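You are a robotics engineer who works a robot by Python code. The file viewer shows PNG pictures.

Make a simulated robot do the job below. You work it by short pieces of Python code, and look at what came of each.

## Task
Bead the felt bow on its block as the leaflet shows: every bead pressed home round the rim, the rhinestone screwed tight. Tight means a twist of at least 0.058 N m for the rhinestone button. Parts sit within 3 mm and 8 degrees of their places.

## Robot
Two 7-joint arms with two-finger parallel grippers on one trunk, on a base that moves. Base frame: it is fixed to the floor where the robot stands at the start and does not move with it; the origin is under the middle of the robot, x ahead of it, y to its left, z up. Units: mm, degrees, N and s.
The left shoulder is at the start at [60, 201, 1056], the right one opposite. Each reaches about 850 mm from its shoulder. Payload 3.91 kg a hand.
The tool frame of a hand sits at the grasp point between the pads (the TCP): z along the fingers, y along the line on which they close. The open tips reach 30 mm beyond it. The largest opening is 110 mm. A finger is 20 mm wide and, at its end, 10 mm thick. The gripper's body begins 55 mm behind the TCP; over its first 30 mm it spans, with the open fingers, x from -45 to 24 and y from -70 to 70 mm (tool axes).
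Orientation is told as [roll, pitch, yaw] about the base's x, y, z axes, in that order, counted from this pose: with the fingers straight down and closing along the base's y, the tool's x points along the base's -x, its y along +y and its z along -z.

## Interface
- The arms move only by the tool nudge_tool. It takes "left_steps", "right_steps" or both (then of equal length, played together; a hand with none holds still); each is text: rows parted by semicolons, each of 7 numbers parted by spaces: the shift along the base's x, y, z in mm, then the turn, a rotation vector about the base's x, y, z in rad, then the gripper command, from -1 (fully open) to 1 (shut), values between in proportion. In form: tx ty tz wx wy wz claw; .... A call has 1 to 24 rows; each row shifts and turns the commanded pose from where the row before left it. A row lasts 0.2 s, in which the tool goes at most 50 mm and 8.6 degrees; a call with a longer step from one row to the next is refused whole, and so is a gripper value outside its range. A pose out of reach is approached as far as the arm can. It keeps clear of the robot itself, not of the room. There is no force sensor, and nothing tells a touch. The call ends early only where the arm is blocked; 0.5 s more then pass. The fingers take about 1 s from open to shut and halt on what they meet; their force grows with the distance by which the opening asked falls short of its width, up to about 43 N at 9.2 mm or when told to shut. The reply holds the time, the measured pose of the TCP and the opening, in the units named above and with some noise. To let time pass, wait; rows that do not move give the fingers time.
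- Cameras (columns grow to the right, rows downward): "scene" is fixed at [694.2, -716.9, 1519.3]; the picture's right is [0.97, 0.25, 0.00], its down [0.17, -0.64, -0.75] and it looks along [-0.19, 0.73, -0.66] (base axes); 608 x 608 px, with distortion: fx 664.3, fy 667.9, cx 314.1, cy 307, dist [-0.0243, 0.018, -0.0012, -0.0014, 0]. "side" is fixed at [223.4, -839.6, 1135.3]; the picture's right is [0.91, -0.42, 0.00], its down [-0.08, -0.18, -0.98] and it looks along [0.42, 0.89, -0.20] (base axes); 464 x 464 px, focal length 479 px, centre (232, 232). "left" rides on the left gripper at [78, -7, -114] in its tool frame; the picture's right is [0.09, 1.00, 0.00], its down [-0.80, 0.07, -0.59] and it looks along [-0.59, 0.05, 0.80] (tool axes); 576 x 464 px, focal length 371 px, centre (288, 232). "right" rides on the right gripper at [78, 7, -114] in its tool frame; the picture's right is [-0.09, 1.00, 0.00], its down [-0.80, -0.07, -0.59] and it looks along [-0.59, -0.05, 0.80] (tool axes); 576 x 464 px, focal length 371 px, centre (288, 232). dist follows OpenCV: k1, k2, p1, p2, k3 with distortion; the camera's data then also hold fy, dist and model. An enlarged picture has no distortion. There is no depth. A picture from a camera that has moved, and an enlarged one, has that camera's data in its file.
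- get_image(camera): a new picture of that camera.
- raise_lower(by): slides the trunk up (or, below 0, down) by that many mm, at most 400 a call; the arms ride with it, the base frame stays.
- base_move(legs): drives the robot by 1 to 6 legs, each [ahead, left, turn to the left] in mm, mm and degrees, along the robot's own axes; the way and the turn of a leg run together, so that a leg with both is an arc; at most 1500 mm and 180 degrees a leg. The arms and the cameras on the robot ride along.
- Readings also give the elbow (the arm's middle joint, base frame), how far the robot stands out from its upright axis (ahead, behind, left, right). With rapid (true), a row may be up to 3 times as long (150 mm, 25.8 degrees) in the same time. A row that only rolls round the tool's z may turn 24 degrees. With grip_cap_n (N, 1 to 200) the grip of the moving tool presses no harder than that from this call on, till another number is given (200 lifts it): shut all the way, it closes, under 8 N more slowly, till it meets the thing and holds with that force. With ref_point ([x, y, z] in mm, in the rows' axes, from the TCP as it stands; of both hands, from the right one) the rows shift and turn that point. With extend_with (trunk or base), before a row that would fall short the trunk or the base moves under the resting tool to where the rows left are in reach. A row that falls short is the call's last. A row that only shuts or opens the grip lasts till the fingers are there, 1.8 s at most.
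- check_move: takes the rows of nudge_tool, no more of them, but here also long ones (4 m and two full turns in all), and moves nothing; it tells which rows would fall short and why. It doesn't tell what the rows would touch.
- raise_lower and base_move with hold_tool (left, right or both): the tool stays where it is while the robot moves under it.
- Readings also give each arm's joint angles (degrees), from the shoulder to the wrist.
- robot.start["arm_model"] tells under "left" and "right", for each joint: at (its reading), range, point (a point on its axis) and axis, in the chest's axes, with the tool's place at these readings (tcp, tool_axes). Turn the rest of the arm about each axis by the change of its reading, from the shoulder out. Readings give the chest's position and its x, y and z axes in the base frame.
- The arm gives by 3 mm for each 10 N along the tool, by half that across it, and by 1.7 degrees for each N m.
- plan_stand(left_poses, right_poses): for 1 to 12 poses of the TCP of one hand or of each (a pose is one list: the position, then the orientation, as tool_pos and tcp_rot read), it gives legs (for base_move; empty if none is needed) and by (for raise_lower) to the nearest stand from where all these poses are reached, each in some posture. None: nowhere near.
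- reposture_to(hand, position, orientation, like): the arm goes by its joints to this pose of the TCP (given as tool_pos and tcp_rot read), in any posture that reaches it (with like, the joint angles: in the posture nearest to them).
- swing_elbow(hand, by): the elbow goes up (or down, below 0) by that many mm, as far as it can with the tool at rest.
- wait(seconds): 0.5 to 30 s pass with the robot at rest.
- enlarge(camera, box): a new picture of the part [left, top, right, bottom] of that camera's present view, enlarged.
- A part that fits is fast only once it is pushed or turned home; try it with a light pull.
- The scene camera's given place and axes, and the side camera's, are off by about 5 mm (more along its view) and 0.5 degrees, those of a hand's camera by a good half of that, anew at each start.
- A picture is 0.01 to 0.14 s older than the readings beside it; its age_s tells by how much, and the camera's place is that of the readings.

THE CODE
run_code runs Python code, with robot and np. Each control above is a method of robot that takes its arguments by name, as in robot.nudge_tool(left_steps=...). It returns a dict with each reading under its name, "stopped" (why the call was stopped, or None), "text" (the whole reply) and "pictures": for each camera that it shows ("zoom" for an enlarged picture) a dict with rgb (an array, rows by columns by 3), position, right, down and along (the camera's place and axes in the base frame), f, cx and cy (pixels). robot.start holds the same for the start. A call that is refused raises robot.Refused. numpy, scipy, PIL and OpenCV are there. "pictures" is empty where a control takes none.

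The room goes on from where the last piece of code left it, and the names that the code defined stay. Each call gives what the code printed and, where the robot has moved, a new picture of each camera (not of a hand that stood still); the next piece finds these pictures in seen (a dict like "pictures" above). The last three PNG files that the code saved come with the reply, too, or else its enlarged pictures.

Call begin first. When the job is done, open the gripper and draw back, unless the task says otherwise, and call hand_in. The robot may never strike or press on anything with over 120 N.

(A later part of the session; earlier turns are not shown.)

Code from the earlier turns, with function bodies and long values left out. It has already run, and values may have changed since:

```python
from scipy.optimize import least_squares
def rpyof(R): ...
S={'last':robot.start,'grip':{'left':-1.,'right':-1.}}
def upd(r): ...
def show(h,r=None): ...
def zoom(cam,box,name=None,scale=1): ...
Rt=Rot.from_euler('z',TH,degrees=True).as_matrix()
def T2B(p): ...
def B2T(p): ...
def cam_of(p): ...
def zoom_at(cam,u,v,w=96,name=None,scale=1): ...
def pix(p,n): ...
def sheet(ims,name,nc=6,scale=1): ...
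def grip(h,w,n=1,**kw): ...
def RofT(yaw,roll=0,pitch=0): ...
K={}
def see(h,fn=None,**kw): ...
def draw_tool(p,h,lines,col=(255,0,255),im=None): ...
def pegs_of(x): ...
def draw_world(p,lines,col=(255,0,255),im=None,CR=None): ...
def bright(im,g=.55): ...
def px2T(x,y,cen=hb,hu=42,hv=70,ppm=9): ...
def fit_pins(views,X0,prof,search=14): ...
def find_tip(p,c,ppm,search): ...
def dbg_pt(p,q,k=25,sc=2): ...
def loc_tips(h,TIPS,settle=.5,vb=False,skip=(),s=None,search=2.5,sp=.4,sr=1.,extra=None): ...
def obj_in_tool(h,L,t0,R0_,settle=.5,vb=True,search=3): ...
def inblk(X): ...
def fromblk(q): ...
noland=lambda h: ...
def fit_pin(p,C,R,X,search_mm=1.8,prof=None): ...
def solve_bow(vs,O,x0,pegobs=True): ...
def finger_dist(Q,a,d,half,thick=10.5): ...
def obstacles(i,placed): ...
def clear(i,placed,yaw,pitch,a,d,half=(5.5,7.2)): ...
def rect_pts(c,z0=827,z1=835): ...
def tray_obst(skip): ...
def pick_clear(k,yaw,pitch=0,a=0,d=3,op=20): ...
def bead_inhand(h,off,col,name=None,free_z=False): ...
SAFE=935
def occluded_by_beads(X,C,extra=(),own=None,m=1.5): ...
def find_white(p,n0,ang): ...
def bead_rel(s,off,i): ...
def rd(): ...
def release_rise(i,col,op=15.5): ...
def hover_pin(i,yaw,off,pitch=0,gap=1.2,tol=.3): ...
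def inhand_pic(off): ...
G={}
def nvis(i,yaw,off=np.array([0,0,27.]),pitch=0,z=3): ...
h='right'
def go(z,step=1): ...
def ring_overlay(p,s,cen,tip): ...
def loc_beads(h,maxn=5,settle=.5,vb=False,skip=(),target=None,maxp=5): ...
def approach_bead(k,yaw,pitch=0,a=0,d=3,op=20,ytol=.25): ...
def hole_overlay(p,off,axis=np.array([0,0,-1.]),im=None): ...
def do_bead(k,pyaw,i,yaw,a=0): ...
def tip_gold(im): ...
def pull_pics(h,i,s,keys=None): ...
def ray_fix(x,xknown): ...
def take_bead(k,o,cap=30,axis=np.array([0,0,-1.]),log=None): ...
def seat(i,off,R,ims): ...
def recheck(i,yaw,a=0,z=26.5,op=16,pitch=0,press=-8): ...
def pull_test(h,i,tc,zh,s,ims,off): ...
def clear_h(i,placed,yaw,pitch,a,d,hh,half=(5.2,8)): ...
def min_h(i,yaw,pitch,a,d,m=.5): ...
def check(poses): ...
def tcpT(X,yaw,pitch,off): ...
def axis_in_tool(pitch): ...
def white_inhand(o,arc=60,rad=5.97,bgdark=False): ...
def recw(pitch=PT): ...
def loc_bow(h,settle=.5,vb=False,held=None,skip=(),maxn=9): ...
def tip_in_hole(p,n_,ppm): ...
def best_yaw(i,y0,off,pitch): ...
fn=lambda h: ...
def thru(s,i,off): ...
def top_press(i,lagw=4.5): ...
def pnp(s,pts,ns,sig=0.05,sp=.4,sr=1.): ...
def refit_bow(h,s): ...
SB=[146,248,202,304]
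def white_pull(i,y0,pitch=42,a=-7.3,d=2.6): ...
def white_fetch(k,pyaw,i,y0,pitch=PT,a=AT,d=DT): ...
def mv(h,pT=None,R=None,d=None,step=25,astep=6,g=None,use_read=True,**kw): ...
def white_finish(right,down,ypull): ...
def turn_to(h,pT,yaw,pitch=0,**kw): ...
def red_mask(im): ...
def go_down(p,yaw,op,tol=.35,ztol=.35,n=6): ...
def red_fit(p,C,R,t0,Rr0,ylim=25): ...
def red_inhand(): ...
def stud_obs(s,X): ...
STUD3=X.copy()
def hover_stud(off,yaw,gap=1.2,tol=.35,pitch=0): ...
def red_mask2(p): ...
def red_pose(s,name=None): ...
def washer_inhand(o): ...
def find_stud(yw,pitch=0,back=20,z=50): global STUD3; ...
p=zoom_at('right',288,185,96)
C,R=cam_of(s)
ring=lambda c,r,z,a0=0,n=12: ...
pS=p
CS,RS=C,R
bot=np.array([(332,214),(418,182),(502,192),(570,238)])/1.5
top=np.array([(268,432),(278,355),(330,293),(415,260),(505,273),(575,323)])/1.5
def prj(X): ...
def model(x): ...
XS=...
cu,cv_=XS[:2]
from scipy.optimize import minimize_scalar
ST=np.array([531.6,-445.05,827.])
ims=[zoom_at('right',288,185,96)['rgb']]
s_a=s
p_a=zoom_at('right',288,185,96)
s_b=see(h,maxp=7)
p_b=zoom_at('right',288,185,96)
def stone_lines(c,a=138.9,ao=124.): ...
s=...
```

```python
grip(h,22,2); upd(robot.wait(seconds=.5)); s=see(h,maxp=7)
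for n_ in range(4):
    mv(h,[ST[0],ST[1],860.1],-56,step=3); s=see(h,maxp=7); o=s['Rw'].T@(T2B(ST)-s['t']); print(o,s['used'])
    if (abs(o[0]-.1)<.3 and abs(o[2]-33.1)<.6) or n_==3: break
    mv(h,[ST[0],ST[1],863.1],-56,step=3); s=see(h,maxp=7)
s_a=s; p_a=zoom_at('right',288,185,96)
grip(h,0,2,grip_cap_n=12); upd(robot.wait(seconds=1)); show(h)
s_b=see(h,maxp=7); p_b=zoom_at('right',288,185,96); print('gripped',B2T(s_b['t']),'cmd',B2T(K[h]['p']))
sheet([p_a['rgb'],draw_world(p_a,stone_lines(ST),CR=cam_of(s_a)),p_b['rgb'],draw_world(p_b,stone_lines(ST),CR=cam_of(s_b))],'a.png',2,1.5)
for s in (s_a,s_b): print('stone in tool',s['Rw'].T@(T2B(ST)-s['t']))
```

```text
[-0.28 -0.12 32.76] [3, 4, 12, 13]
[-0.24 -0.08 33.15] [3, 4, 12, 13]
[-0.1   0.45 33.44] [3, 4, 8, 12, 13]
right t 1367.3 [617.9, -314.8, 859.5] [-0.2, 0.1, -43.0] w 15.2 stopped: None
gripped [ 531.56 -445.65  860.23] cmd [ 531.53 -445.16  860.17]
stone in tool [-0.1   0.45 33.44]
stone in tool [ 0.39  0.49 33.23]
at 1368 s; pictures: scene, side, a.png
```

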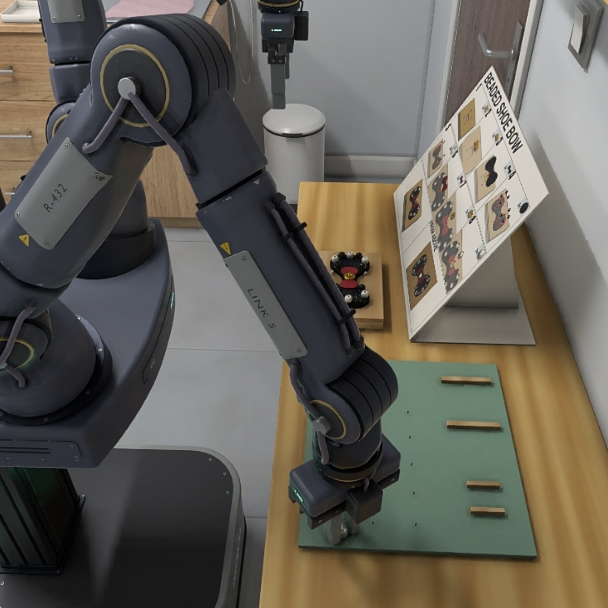

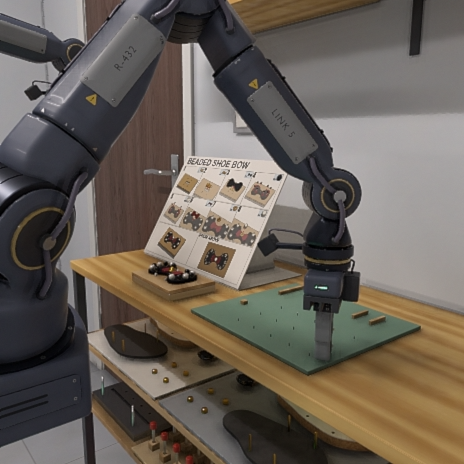

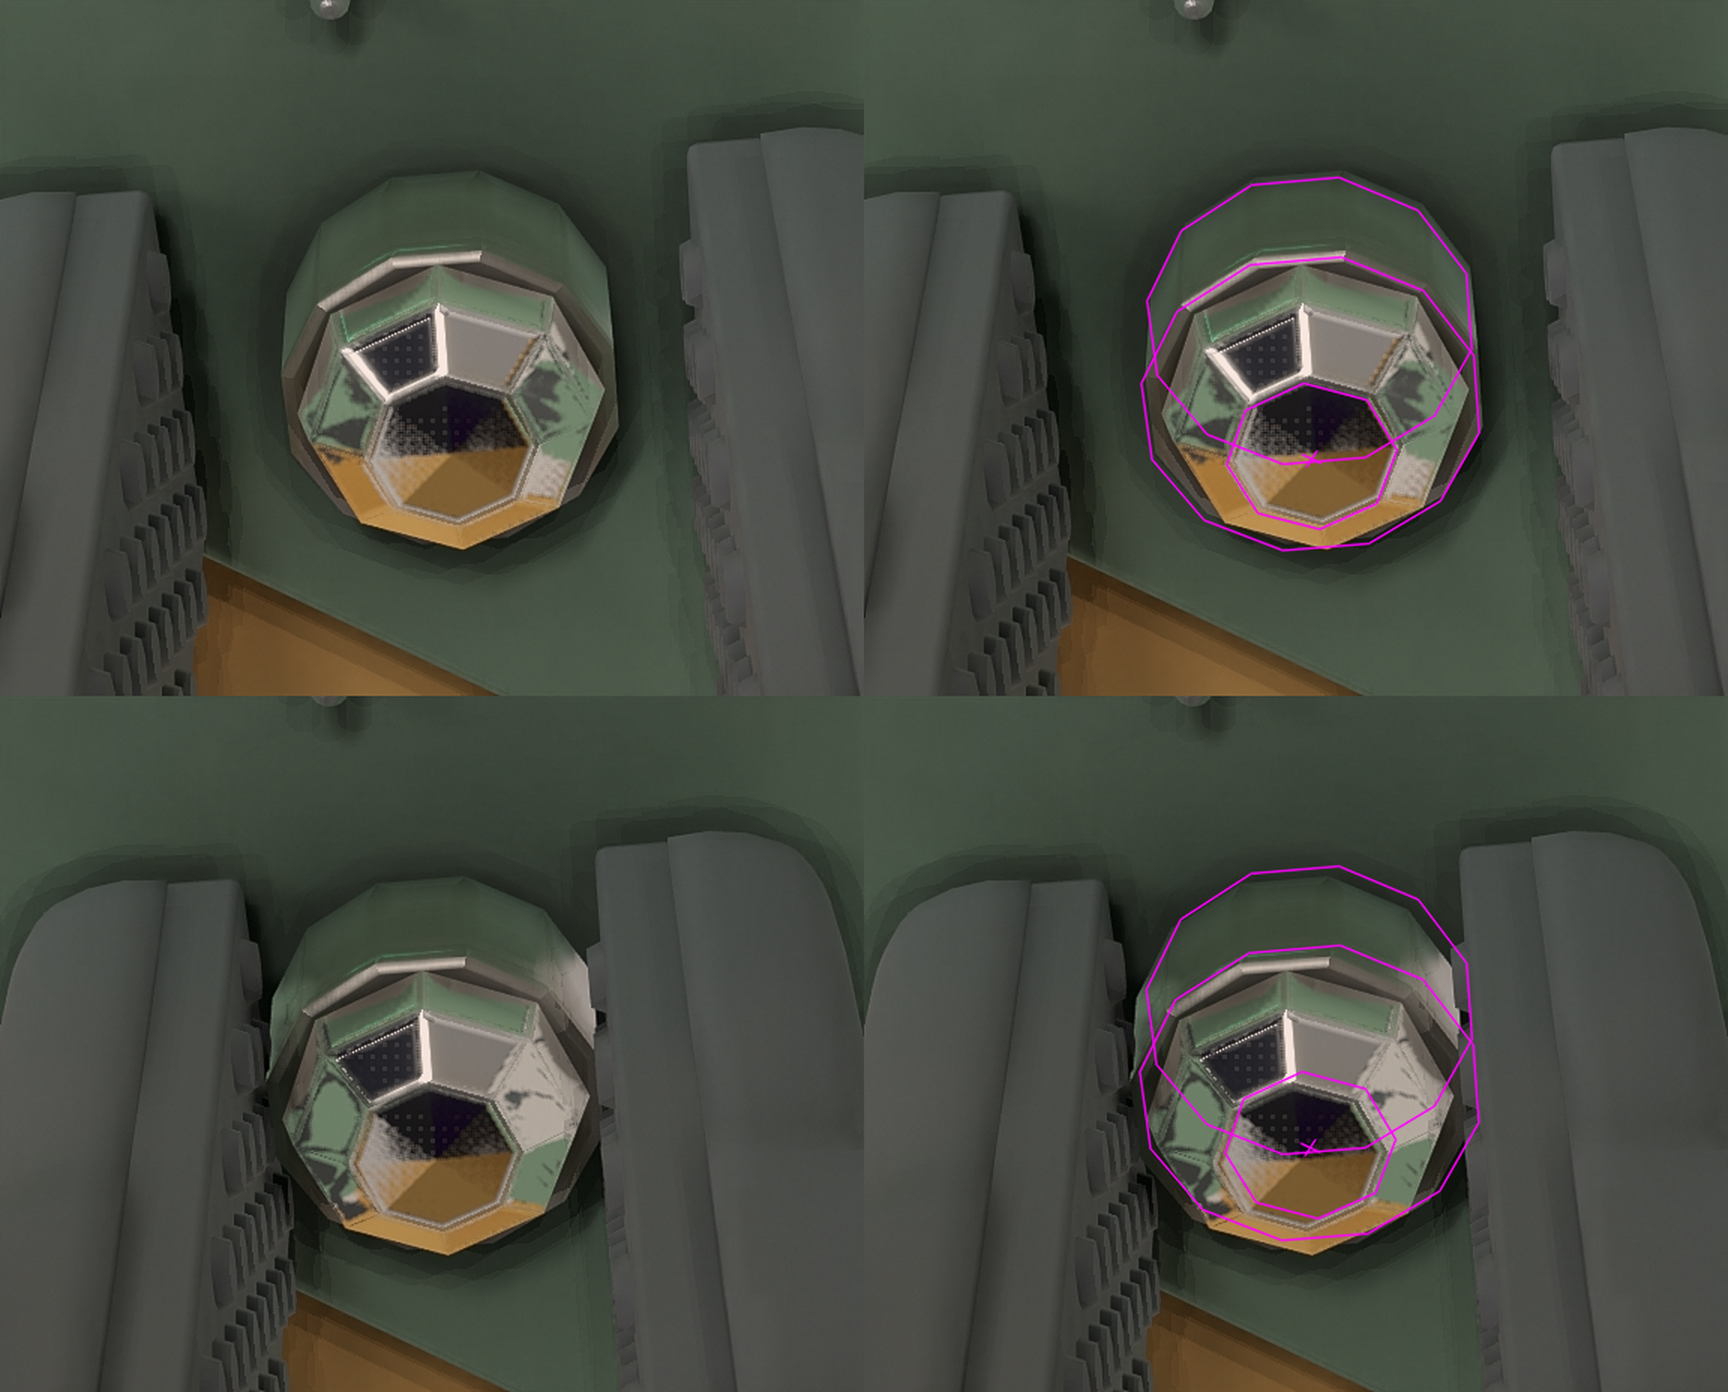

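```python
mv(h,d=(0,0,-2),step=2,use_read=False); s=loc_beads(h,maxp=7); print('seen',B2T(s['t']),'cmd',B2T(K[h]['p']))
zb=B2T(s['t'])[2]-827; p=zoom_at('right',288,185,96)
def stone_tool_lines(o,a=15.,ao=0.):
    rg=lambda r,z,a0,n:[(o[0]+r*np.cos(t),o[1]+r*np.sin(t),o[2]-z) for t in np.radians(a0)+np.linspace(0,2*np.pi,n+1)]
    return [rg(8.07,.4,a,12),rg(8.07,8.39,a,12),rg(3.93,12.82,ao,8),[(o[0]-.5,o[1],o[2]-12.95),(o[0]+.5,o[1],o[2]-12.95)],[(o[0],o[1]-.5,o[2]-12.95),(o[0],o[1]+.5,o[2]-12.95)]]
print('depth',zb)
sheet([p['rgb'],draw_tool(p,h,stone_tool_lines([0,0,zb]))],'a.png',2,1.5)
```

```text
seen [ 531.58 -445.58  860.13] cmd [ 531.53 -445.16  858.17]
depth 33.13350269950547
at 1369 s; pictures: scene, side, a.png
```

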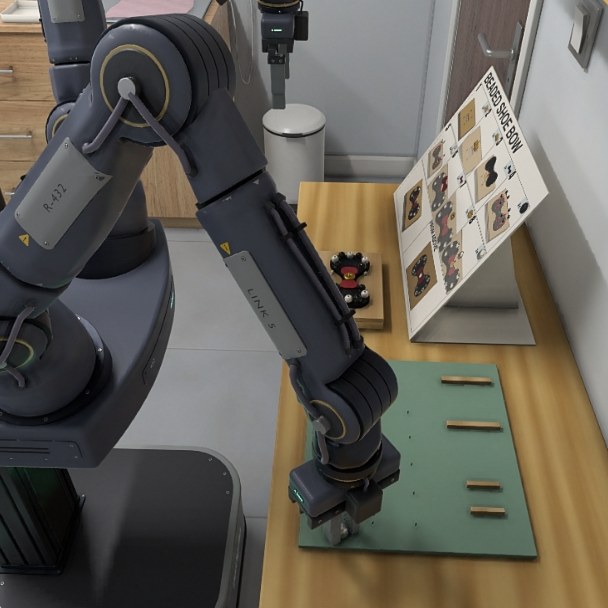

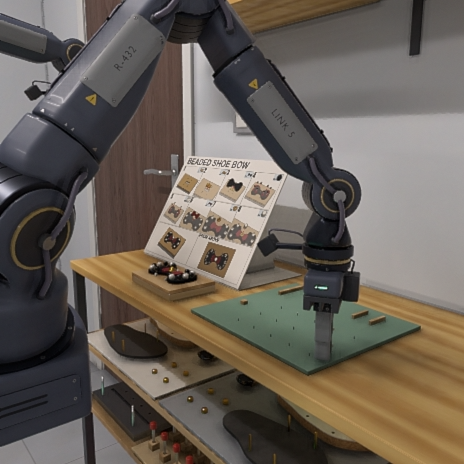

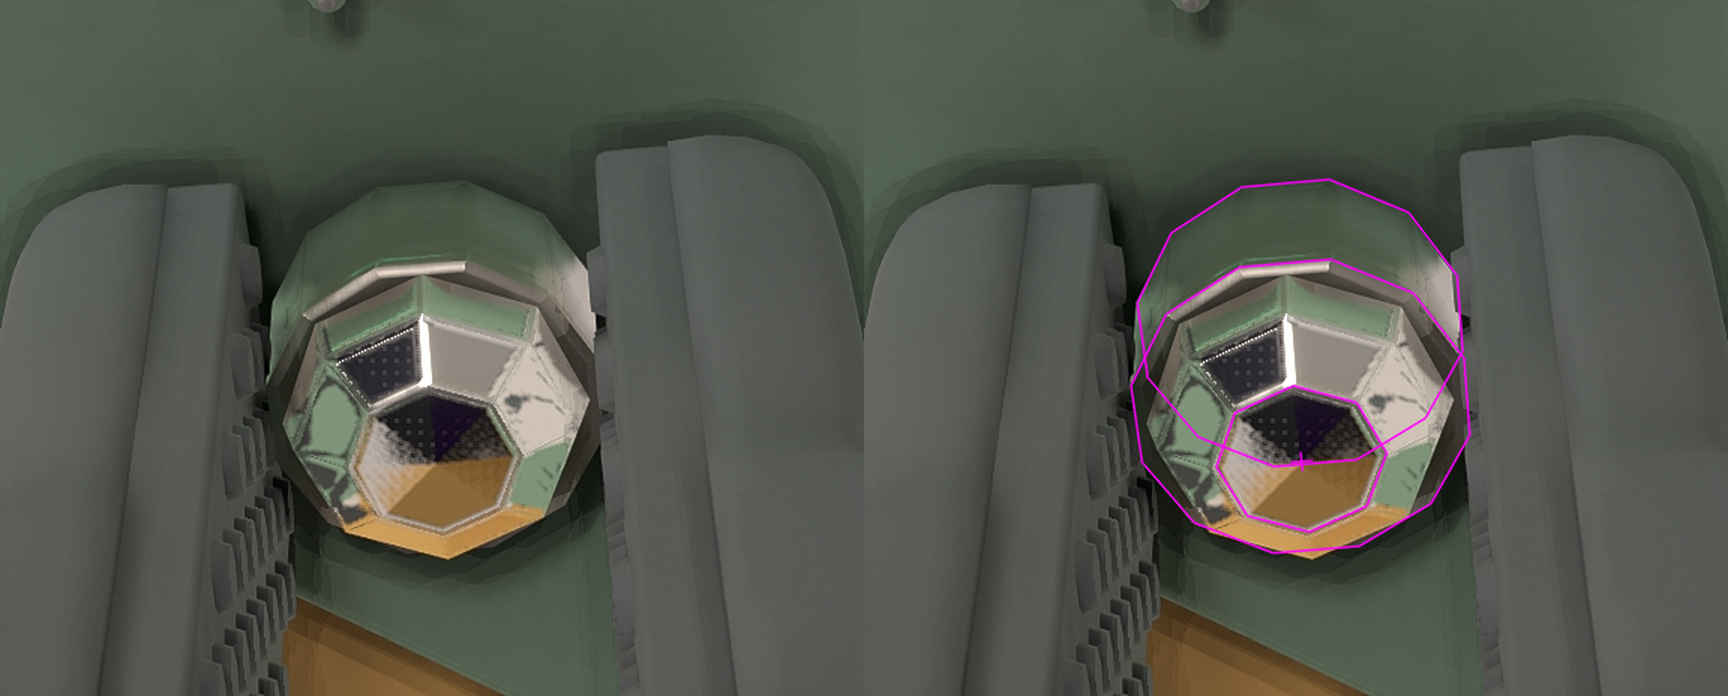

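```python
SOFF=np.array([0,0,33.13])
mv(h,d=(0,0,10),step=4); mv(h,d=(0,0,SAFE-B2T(K[h]['p'])[2]),step=15)
p1=zoom_at('right',288,185,96)
zl=zoom('side',[222,205,266,249]); zl2=zoom('scene',[425,225,495,295])
sT=B2T(STUD3); print(sT)
turn_to(h,[sT[0],-200,SAFE],-20); turn_to(h,[sT[0]-20,sT[1],SAFE],0)
p2=zoom_at('right',288,185,96)
sheet([draw_tool(p1,h,stone_tool_lines(SOFF)),draw_tool(p2,h,stone_tool_lines(SOFF))],'a.png',2)
sheet([zl['rgb'],zl2['rgb']],'b.png',2,1.5)
show(h); print(S['last']['right_joint angles'])
```

```text
[545.15  -8.7  864.09]
right t 1375.7 [513.3, 108.8, 935.6] [-0.1, -0.4, 12.9] w 15.2 stopped: None
[-61.5, 60.2, -33.7, 80.3, 15.6, 58.7, 30.0]
at 1376 s; pictures: scene, right, side, a.png, b.png
```

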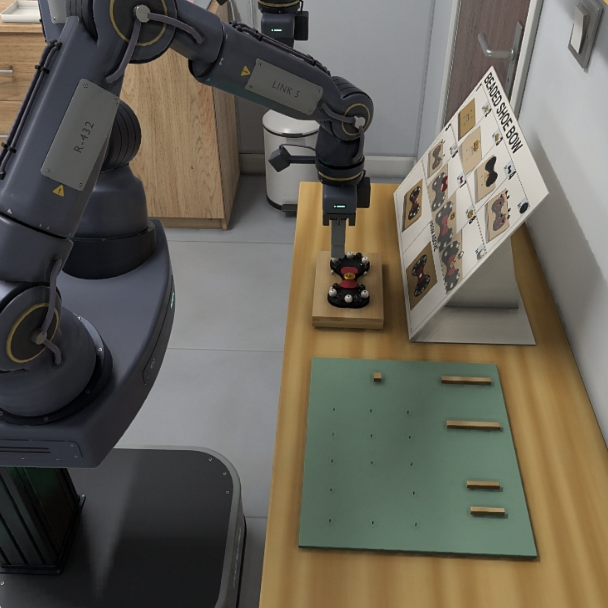

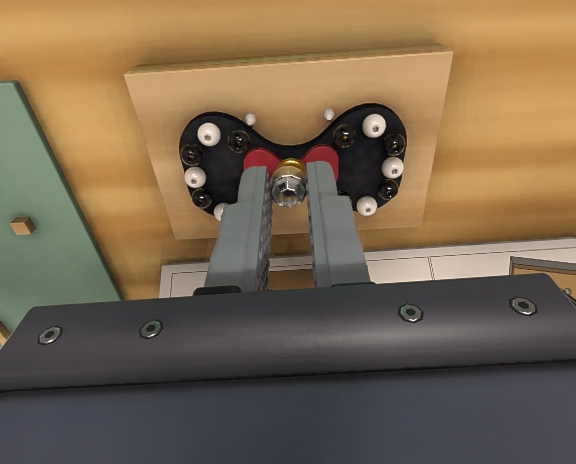

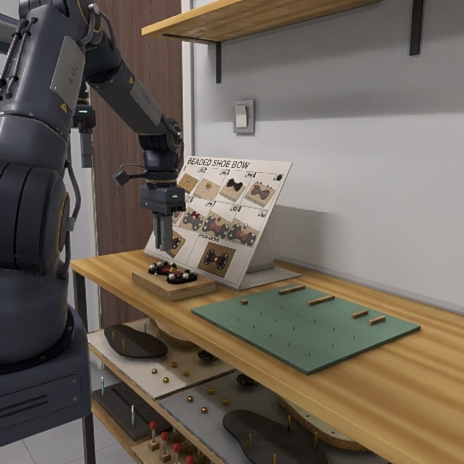

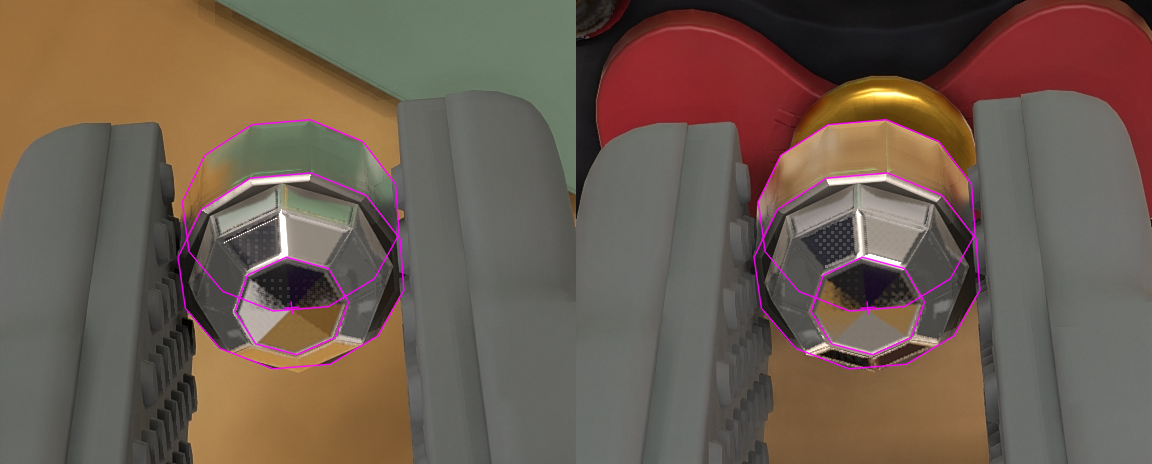

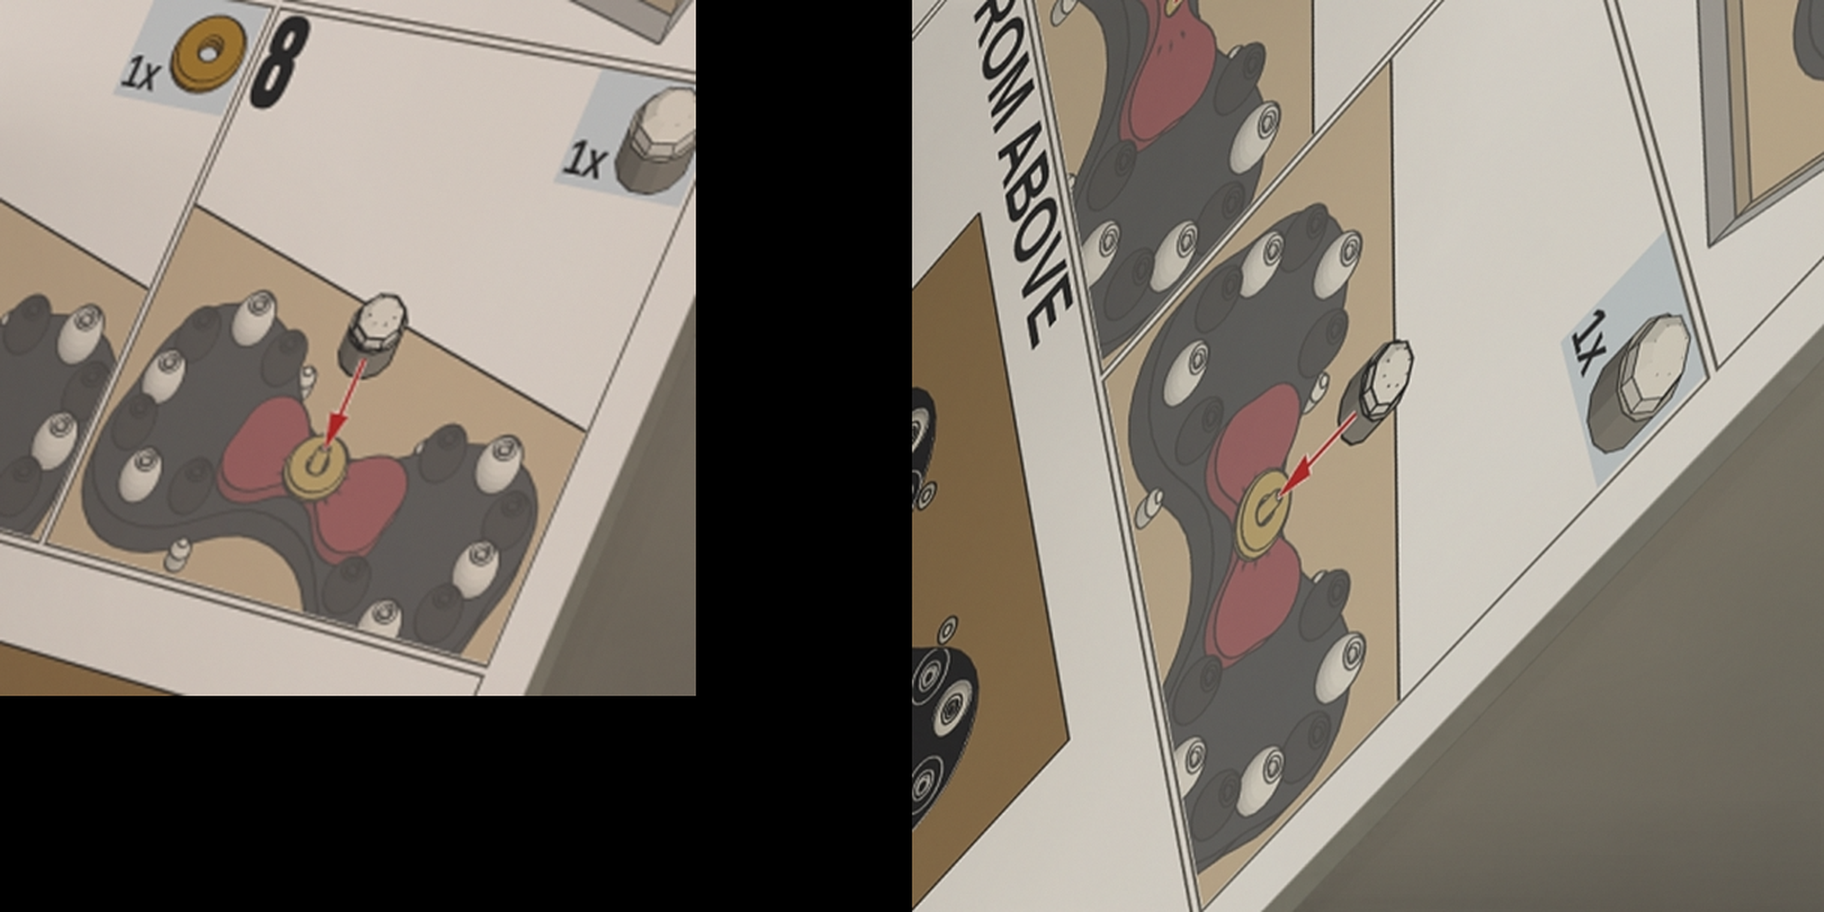

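```python
d0=find_stud(180); print(S['last']['right_joint angles'])
R,tc,rel_=hover_stud(SOFF,180,gap=1.2,tol=.3)
p=zoom_at('right',288,185,96)
sheet([d0,draw_tool(p,h,stone_tool_lines(SOFF))],'a.png',2)
print(SB); zoom('side',SB,'c.png',1.5); print(S['last']['right_joint angles'])
```

```text
pnp ['k0', 'w1', 'w3', 'w5', 'k7', 'w8', 'w10', 'w12'] [ 0.17  0.21  0.77  0.09  0.05 -6.17] err [0.1  0.01 0.03 0.02 0.15 0.01 0.02 0.02]
  bow moved [-0.09 -0.34  0.35]
  stud [544.37  -8.95 864.09] moved [-0.77 -0.26  0.  ] 0.45
[-36.0, 57.2, 7.6, 81.3, -25.6, 57.7, -122.3]
   [ 0.25 -0.45  8.95] ['w1', 'w3', 'w8', 'w10', 'w12']
   [-0.04 -0.66  1.94] ['w1', 'w3', 'w8', 'w10', 'w12'] cmd [-0.02 -0.25  1.45]
   [-0.25  0.13  1.36] ['w1', 'w3', 'w8', 'w10', 'w12'] cmd [-0.07  0.1   1.24]
[146, 248, 202, 304]
[-34.6, 60.9, 7.2, 76.6, -26.3, 58.8, -124.2]
at 1388 s; pictures: scene, right, side, a.png, c.png
```

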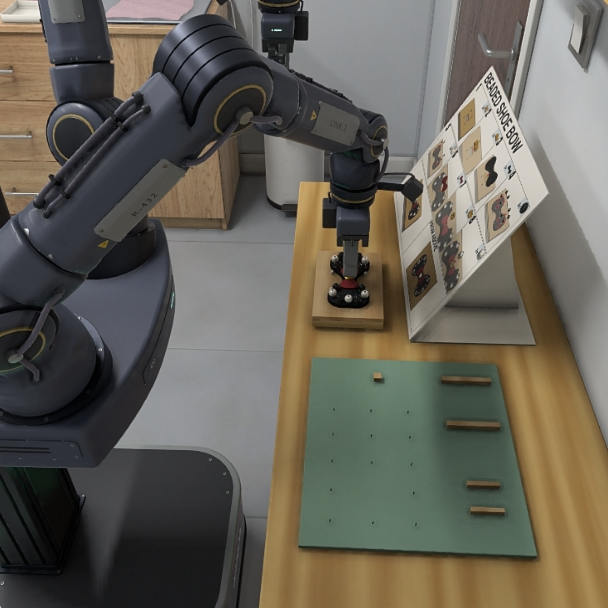

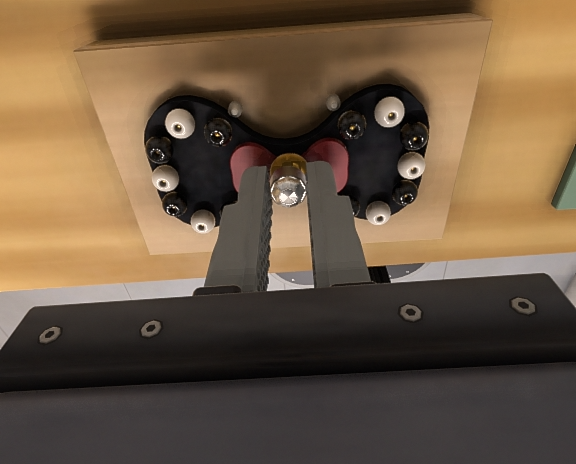

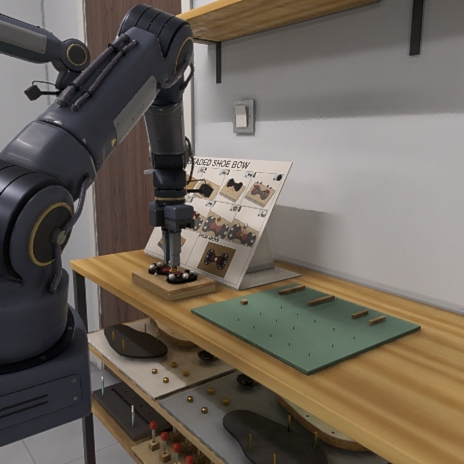

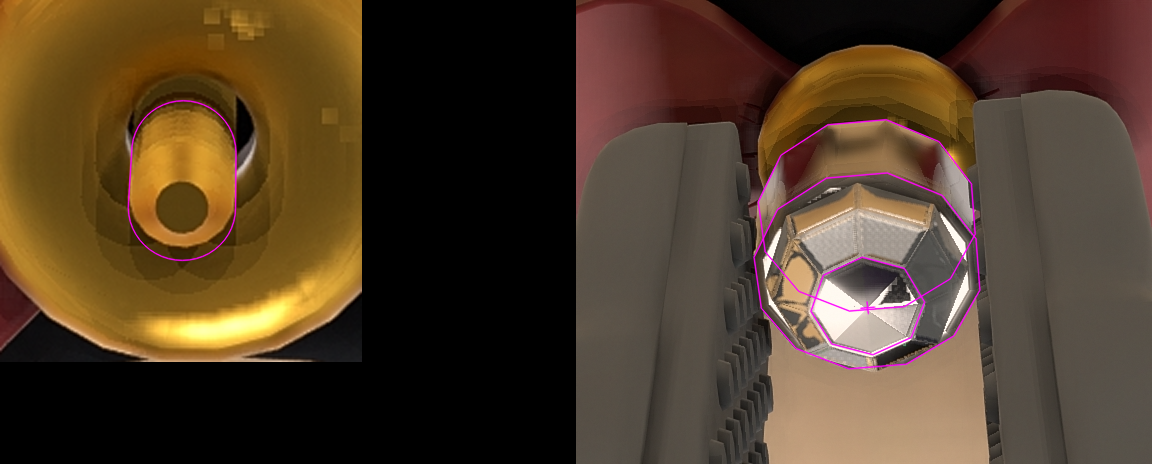

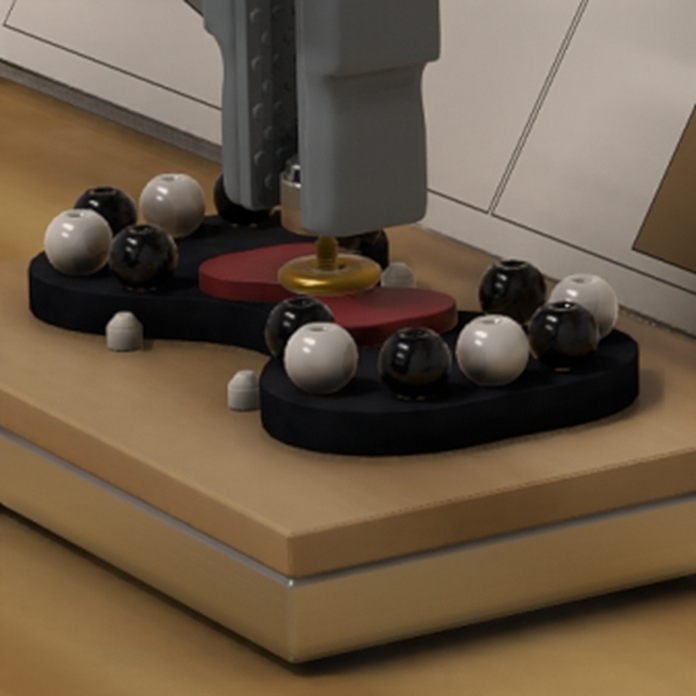

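```python
STUD3=T2B([545.0,-8.85,864.09])
ims=[]
def st_rep(tag=''):
    s=loc_bow(h); e=rel_(s); c=B2T(K[h]['p'])-tc(0)
    print(tag,'stone bottom rel tip',e,'cmd',c,'lag %.2f'%(e[2]-c[2]),'yaw %.1f'%rpyof(Rt.T@s['Rw'])[2],'w',S['last']['right_width'],len(s['used']),round(s['err'],2)); return s,e,e[2]-c[2]
for z in (-1.0,-2.2,-3.4,-4.6):
    mv(h,tc(z),R,step=1.2,use_read=False); s,e,lg_=st_rep(z)
    ims.append(zoom('side',[158,252,188,282])['rgb'])
    if lg_>1.2: break
ims.append(draw_tool(zoom_at('right',288,185,96),h,stone_tool_lines(SOFF)))
sheet(ims,'a.png',3)
```

```text
-1.0 stone bottom rel tip [-0.18 -0.32 -1.51] cmd [-0.  0. -1.] lag -0.51 yaw -180.0 w 15.2 5 0.04
-2.2 stone bottom rel tip [-0.28 -0.46 -2.32] cmd [-0.   0.  -2.2] lag -0.12 yaw -180.0 w 15.2 5 0.04
-3.4 stone bottom rel tip [-0.33 -0.19 -3.58] cmd [-0.   0.  -3.4] lag -0.18 yaw -180.0 w 15.2 5 0.19
-4.6 stone bottom rel tip [-0.2  -0.2  -3.66] cmd [-0.   0.  -4.6] lag 0.94 yaw -180.0 w 15.2 5 0.06
at 1393 s; pictures: scene, right, side, a.png
```

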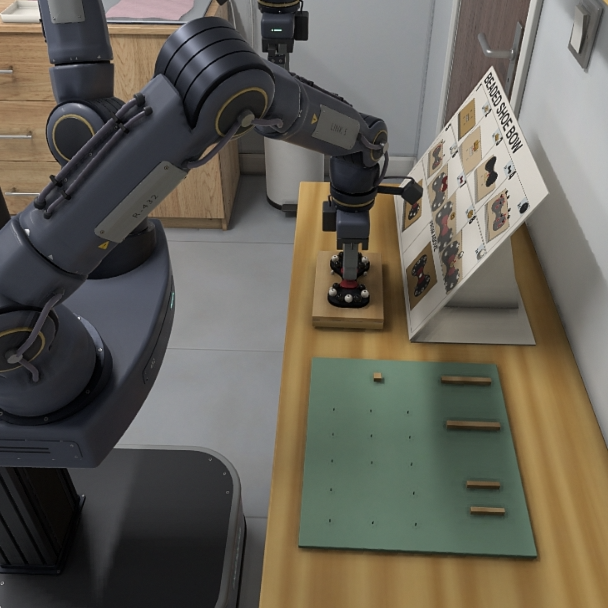

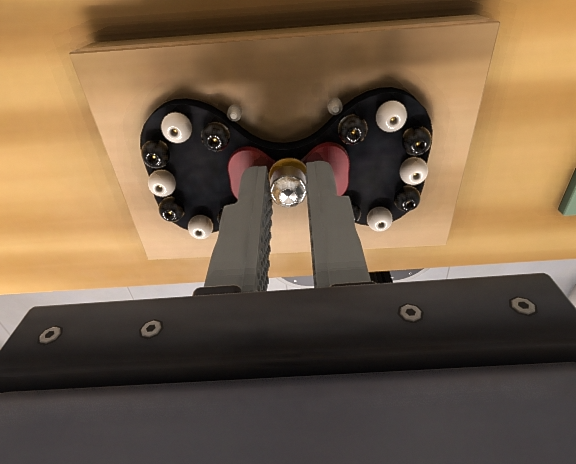

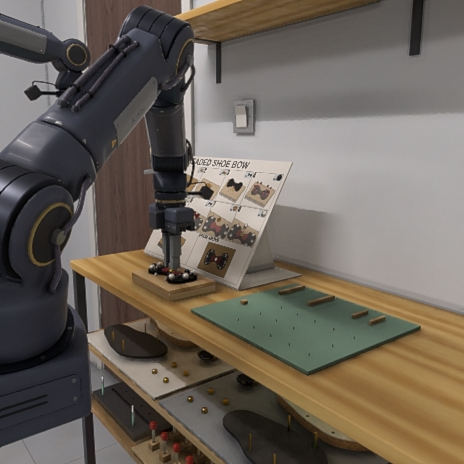

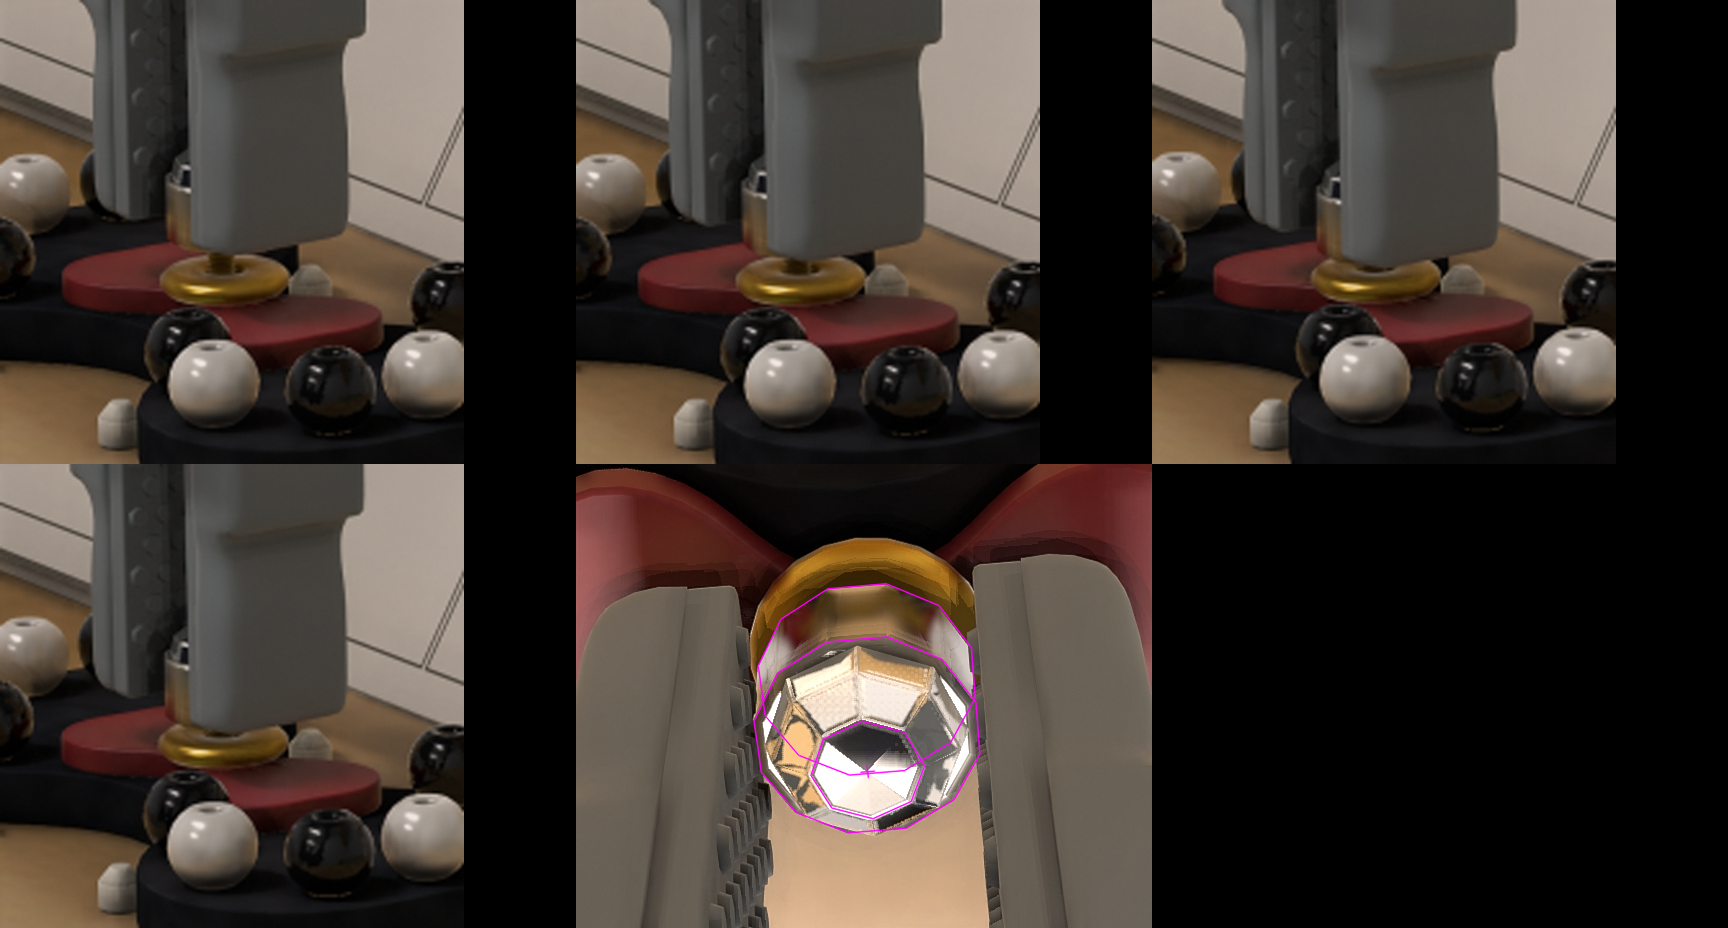

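```python
def cmdz(): return (B2T(K[h]['p'])-tc(0))[2]
def twist(dy,dz=0,astep=8):
    y=G['yaw']+dy; mv(h,B2T(K[h]['p'])+[0,0,dz],RofT(y),astep=astep,use_read=False); G['yaw']=y
SZ=[152,252,196,296]
ims=[];ims2=[]
for i in range(3):
    twist(-30,-.1,astep=5); s,e,lg_=st_rep(G['yaw'])
    ims.append(zoom('side',SZ)['rgb']); ims2.append(draw_tool(zoom_at('right',288,185,96),h,stone_tool_lines(SOFF)))
sheet(ims+ims2,'a.png',3)
```

```text
150.00000000000003 stone bottom rel tip [-0.34 -0.08 -3.69] cmd [-0.   0.  -4.7] lag 1.01 yaw 149.8 w 15.2 6 0.16
120.00000000000003 stone bottom rel tip [-0.35  0.07 -3.72] cmd [-0.   0.  -4.8] lag 1.08 yaw 119.9 w 15.2 6 0.23
90.00000000000003 stone bottom rel tip [-0.19  0.14 -3.7 ] cmd [-0.   0.  -4.9] lag 1.20 yaw 89.5 w 15.2 6 0.21
at 1399 s; pictures: scene, right, side, a.png
```

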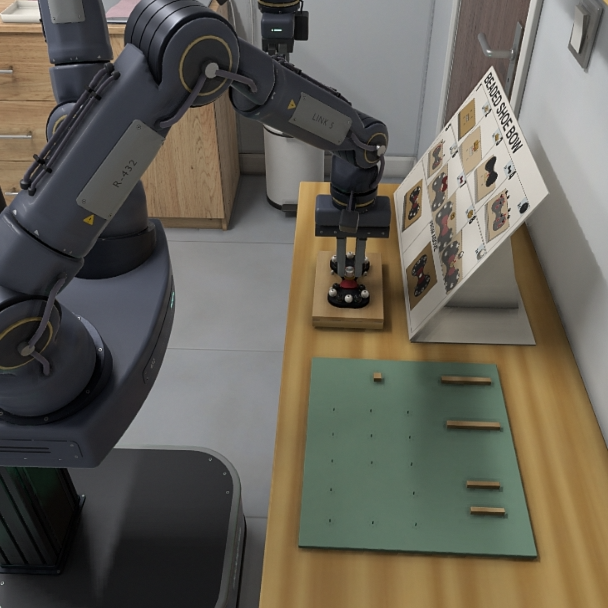

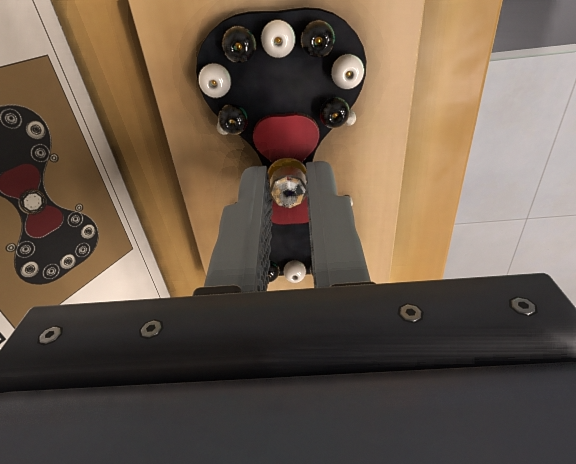

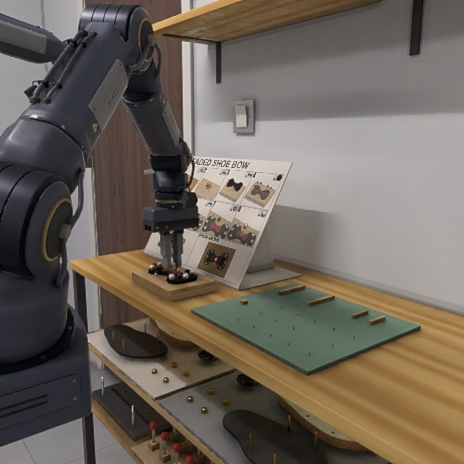

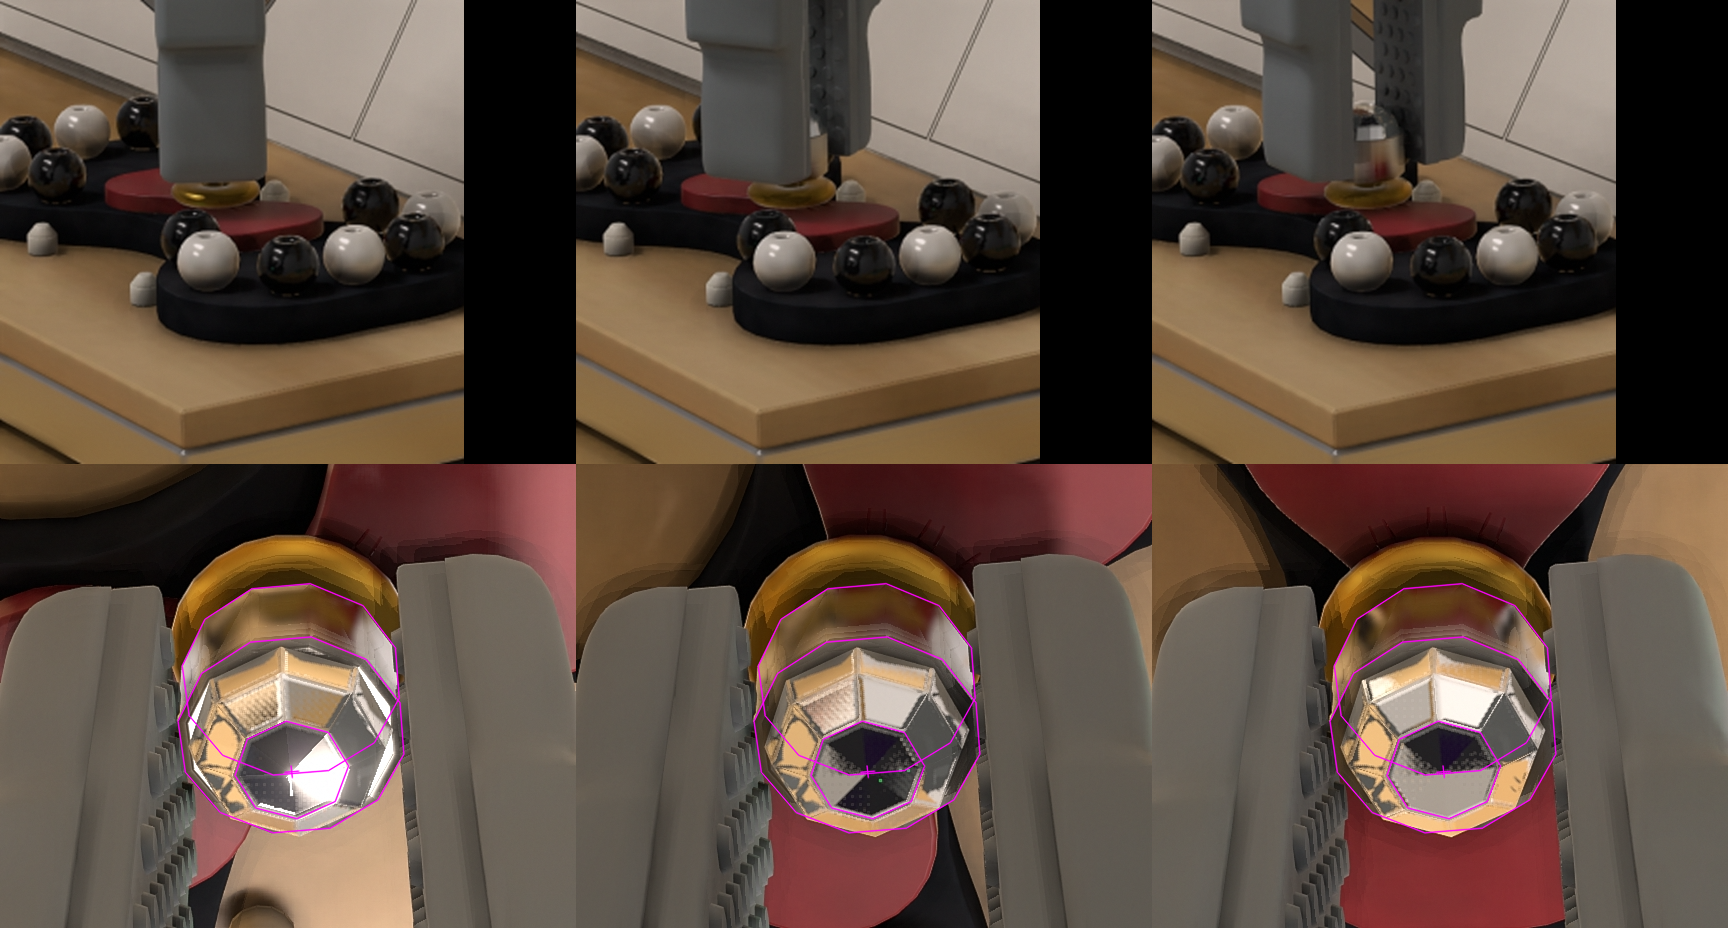

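```python
ims=[];ims2=[]
for i in range(6):
    twist(-30,-.05,astep=5); s,e,lg_=st_rep(round(G['yaw']))
    ims.append(zoom('side',SZ)['rgb']); ims2.append(draw_tool(zoom_at('right',288,185,96),h,stone_tool_lines(SOFF)))
    if s['err']>.6: break
sheet(ims,'a.png',3); sheet(ims2,'b.png',3); print(S['last']['right_joint angles'])
```

```text
60 stone bottom rel tip [-0.01  0.19 -3.84] cmd [-0.    0.   -4.95] lag 1.11 yaw 60.1 w 15.2 6 0.16
30 stone bottom rel tip [ 0.21  0.05 -3.94] cmd [-0.  0. -5.] lag 1.06 yaw 29.8 w 15.2 6 0.09
0 stone bottom rel tip [ 0.19 -0.19 -3.97] cmd [-0.    0.   -5.05] lag 1.08 yaw -0.0 w 15.2 5 0.04
-30 stone bottom rel tip [ 0.24 -0.39 -4.07] cmd [-0.   0.  -5.1] lag 1.03 yaw -30.0 w 15.2 7 0.09
-60 stone bottom rel tip [-0.02 -0.52 -4.07] cmd [-0.    0.   -5.15] lag 1.08 yaw -60.2 w 15.2 6 0.19
-90 stone bottom rel tip [-0.16 -0.58 -4.12] cmd [-0.   0.  -5.2] lag 1.08 yaw -90.0 w 15.2 6 0.21
[-66.8, 74.2, -52.0, 76.8, 39.4, 62.4, 104.8]
at 1412 s; pictures: scene, right, side, a.png, b.png
```

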